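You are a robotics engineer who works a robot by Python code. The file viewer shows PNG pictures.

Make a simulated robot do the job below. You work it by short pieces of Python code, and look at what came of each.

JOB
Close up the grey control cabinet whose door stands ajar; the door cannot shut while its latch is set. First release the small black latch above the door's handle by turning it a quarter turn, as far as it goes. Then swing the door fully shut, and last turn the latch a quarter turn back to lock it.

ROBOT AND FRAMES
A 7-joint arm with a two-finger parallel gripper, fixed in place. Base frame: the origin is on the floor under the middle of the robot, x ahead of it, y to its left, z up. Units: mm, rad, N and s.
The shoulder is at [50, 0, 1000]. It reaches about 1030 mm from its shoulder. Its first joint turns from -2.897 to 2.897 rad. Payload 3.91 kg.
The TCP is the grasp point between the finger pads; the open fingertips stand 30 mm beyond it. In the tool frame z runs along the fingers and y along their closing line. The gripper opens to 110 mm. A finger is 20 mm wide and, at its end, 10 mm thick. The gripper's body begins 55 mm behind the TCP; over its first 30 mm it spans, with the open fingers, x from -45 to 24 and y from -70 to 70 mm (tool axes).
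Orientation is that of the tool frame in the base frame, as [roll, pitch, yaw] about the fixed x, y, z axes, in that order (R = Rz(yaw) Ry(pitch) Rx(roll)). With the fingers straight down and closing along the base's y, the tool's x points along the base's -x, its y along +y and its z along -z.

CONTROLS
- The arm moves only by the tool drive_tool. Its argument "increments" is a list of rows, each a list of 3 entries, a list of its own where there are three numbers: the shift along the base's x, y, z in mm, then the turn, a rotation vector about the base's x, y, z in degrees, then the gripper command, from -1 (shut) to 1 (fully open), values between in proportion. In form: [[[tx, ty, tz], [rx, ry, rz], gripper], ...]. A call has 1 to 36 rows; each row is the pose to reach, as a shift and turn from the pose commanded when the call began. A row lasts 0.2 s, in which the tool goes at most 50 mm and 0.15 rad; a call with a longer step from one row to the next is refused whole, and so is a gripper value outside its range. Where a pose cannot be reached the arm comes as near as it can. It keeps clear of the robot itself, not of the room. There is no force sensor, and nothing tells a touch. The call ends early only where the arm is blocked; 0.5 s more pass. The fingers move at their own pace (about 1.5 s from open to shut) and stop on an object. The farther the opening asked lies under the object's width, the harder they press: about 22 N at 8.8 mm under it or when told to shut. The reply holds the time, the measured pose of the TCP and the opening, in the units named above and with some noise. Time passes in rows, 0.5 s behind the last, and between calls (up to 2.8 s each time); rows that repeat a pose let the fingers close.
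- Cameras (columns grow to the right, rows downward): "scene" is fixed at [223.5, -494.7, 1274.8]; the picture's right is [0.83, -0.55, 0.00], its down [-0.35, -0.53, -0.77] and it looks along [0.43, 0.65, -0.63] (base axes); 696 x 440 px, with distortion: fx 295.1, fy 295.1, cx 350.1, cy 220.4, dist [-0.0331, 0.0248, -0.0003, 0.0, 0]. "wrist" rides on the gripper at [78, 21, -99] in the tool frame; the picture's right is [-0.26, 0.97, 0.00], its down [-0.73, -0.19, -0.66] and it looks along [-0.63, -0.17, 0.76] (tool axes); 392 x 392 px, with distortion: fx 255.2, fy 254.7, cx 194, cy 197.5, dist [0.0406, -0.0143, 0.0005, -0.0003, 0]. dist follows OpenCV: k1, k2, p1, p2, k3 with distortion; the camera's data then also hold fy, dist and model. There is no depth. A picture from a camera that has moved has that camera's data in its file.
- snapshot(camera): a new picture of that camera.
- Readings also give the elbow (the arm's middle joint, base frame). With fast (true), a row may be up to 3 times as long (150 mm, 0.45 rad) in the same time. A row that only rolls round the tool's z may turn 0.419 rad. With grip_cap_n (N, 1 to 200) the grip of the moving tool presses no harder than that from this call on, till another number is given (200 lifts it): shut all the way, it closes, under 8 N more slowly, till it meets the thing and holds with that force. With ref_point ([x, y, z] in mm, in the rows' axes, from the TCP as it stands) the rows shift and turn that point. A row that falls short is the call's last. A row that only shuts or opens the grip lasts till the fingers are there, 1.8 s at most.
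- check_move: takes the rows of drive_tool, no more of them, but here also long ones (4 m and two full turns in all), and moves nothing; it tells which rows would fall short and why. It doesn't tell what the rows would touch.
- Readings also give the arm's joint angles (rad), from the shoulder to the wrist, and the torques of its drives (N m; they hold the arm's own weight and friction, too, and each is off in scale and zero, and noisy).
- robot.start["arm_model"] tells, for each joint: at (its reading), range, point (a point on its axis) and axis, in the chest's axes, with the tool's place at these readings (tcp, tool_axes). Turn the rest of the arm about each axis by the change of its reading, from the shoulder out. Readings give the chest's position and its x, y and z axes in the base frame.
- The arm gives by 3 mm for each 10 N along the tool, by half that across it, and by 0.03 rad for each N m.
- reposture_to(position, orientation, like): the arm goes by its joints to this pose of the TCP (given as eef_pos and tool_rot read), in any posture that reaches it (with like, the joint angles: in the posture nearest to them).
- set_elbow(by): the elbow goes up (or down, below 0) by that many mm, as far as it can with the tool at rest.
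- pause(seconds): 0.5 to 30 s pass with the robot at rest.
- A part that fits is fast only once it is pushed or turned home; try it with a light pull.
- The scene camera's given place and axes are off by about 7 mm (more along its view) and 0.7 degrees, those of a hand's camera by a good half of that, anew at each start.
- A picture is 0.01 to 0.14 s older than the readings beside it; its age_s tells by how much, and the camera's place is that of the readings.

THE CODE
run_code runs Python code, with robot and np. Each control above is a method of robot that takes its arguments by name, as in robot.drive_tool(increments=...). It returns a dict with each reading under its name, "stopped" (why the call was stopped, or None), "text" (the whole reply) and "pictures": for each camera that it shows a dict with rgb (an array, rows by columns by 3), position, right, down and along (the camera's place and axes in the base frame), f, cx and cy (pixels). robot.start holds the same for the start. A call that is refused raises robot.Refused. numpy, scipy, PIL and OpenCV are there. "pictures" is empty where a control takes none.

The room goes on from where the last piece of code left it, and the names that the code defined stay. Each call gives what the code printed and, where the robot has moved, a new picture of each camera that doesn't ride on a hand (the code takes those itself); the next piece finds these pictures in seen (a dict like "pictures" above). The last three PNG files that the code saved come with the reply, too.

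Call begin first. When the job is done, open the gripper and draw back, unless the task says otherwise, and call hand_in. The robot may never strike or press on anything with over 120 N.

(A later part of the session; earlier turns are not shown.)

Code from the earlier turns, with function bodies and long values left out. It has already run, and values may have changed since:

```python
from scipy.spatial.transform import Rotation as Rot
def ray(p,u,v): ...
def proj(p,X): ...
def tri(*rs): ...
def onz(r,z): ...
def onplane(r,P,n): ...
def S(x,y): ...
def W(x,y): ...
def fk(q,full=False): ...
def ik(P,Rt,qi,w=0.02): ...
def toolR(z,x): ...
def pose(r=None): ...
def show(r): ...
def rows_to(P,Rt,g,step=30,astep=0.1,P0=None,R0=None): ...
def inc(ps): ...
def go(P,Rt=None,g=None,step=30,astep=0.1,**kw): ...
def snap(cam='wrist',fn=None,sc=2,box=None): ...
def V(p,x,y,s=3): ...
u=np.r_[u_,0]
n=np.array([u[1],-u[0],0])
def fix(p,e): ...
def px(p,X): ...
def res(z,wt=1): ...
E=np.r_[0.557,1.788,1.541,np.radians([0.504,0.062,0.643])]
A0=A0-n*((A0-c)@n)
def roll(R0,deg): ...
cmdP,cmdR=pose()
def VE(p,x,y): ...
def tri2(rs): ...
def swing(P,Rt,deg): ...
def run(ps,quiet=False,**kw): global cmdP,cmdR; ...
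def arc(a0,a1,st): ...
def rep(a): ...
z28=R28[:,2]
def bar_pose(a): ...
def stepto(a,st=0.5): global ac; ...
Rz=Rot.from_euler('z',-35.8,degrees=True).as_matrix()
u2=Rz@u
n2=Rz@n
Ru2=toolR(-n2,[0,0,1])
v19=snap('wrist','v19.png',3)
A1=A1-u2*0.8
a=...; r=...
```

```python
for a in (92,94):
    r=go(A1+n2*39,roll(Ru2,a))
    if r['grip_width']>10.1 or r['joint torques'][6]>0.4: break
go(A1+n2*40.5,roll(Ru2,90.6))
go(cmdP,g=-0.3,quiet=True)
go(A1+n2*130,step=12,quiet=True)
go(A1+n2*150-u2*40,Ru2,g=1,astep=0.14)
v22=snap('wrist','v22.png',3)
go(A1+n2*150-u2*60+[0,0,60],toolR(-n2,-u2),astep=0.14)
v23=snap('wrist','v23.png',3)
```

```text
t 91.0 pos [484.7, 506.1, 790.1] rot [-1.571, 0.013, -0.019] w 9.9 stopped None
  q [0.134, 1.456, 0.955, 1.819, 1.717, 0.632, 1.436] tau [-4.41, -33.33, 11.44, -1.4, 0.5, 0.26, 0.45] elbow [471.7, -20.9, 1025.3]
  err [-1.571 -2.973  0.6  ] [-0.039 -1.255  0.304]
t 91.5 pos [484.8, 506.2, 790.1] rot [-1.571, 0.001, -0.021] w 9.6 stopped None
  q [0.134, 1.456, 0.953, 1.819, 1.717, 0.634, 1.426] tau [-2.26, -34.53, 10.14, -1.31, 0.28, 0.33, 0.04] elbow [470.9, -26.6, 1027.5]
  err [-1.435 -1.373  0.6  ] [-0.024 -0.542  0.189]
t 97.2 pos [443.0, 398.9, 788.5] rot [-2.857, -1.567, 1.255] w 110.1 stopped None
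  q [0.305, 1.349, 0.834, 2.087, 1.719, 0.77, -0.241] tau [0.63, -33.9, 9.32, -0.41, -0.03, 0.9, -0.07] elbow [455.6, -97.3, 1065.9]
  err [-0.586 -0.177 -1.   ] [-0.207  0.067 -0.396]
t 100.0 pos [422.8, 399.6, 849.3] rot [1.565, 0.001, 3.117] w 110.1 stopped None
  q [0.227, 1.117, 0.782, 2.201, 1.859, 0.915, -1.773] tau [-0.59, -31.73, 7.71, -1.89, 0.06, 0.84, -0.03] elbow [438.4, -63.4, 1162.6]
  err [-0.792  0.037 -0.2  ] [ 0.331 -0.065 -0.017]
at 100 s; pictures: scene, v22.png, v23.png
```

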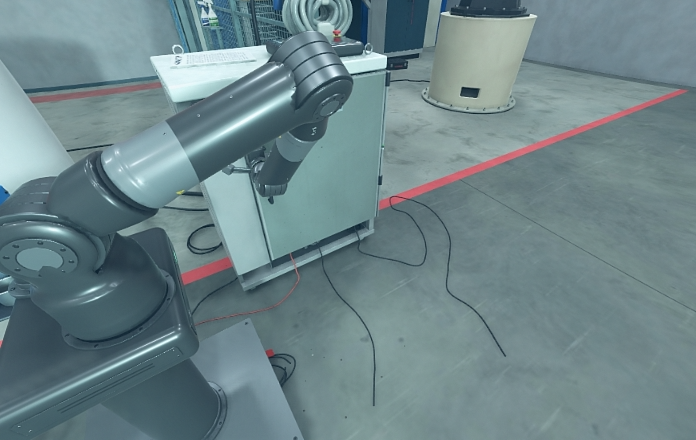

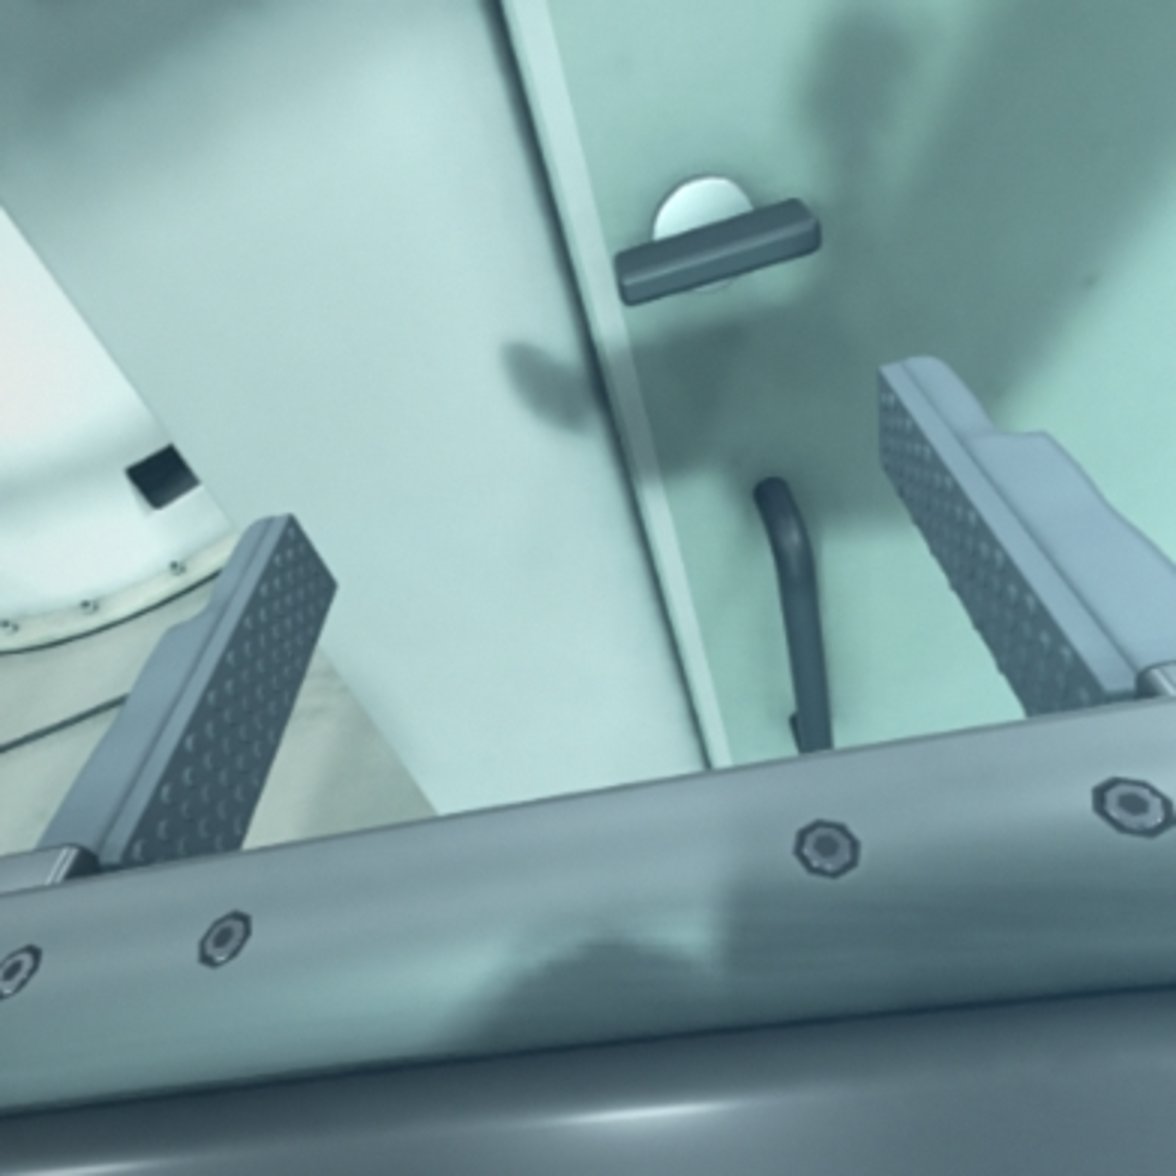

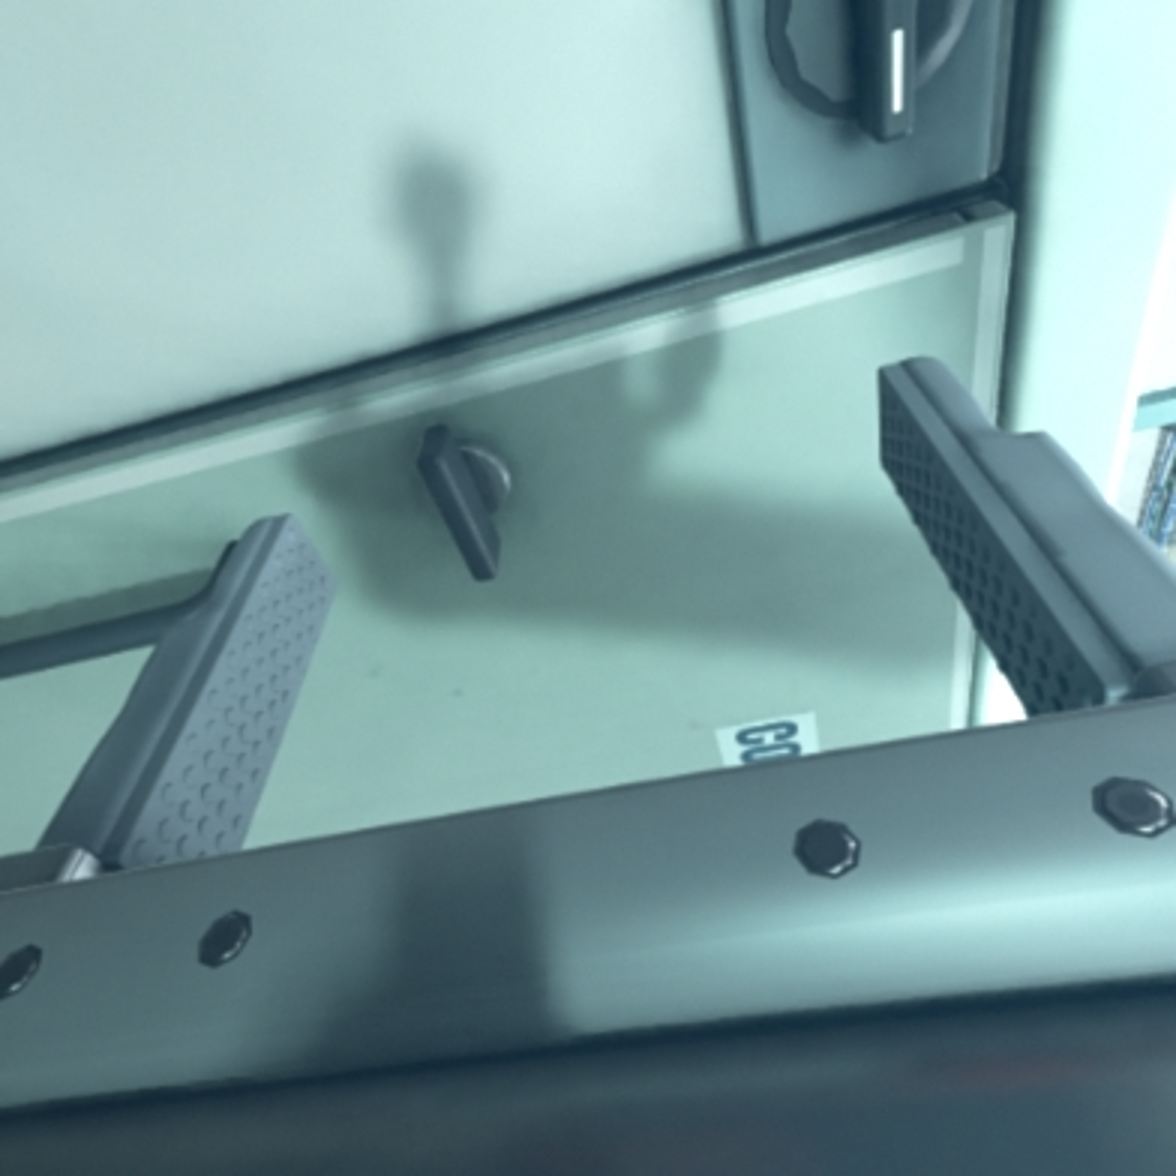

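```python
print('wing',tri(VE(v22,628,298),VE(v23,428,462)),tri(VE(v22,817,240),VE(v23,485,577)))
Rd=toolR([0,0,-1],[-1,0,0])
ps=rows_to([430,300,1000],toolR([0,1,-0.6],[-1,0,0]),1)
ps+=rows_to([340,250,1100],Rd,1,P0=ps[-1][0],R0=ps[-1][1])
t=robot.check_move(increments=inc(ps))['text'];print(t)
if 'every row' in t: run(ps)
robot.pause(seconds=2)
s24=snap('scene','s24.png',4,(140,20,420,320))
```

```text
wing (array([460.894, 514.962, 788.657]), [2.1, 2.1]) (array([512.68 , 515.877, 788.899]), [2.1, 2.1])
every row is in reach
t 104.0 pos [339.3, 250.2, 1100.9] rot [3.137, 0.005, 3.139] w 110.1 stopped None
  q [0.456, -0.227, 1.023, 2.066, 0.208, 1.196, 0.483] tau [0.59, 0.63, -3.48, -8.6, 0.17, -0.03, -0.02] elbow [-3.5, 61.2, 1414.3]
  err [-0.7  0.2  0.9] [ 0.263 -0.287 -0.148]
at 106 s; pictures: scene, s24.png
```

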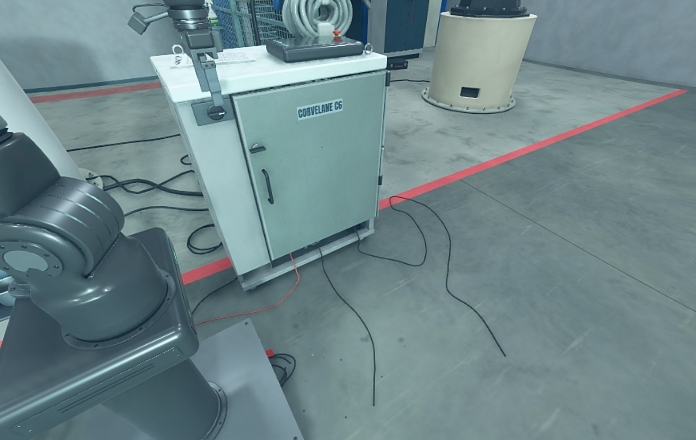

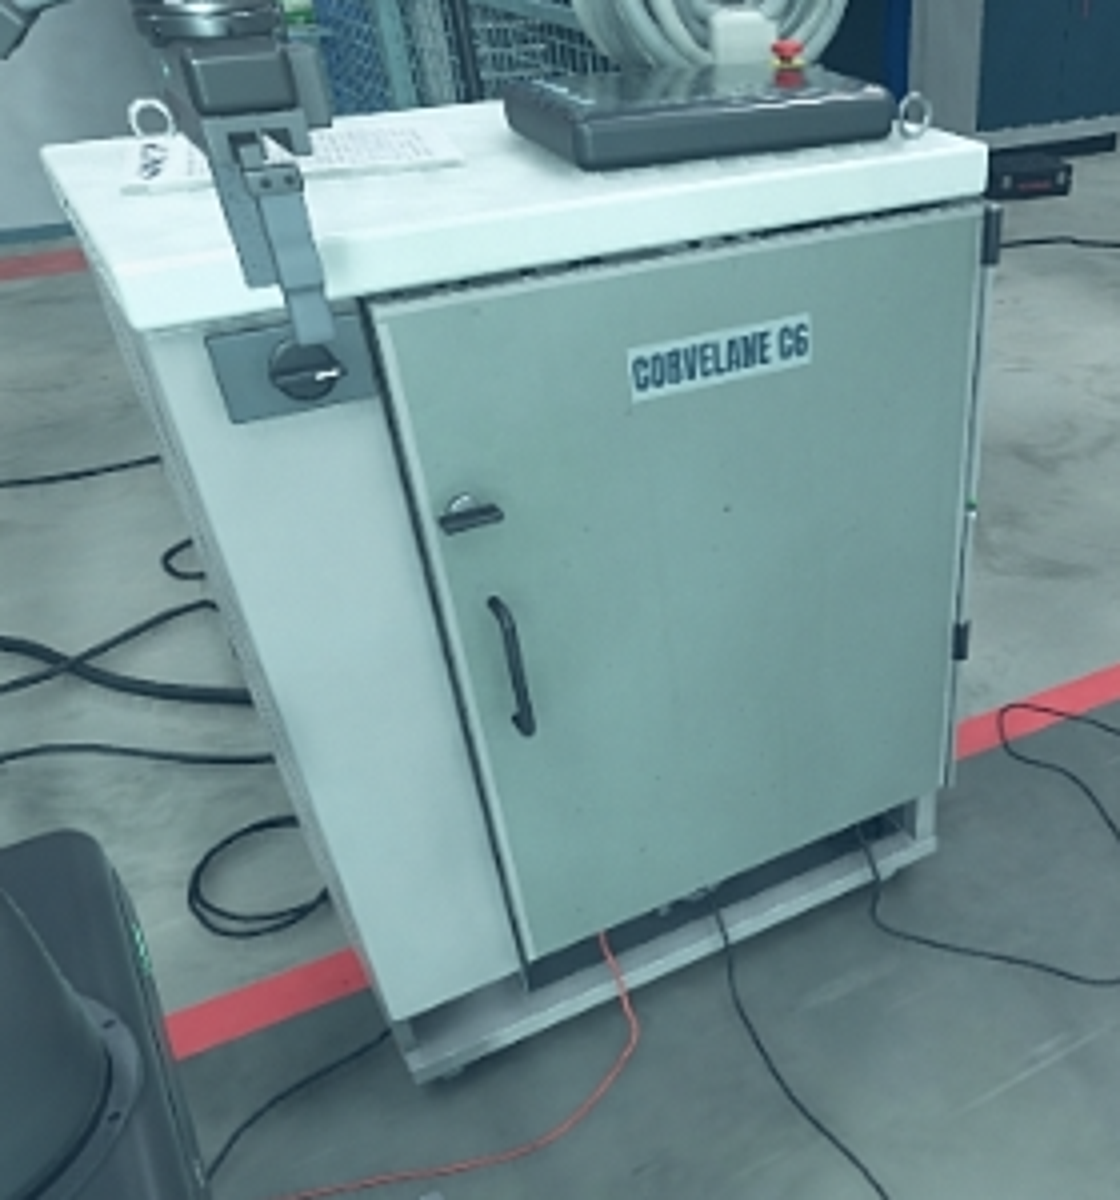

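Request:
hand_in()

```text
Handed in.
```

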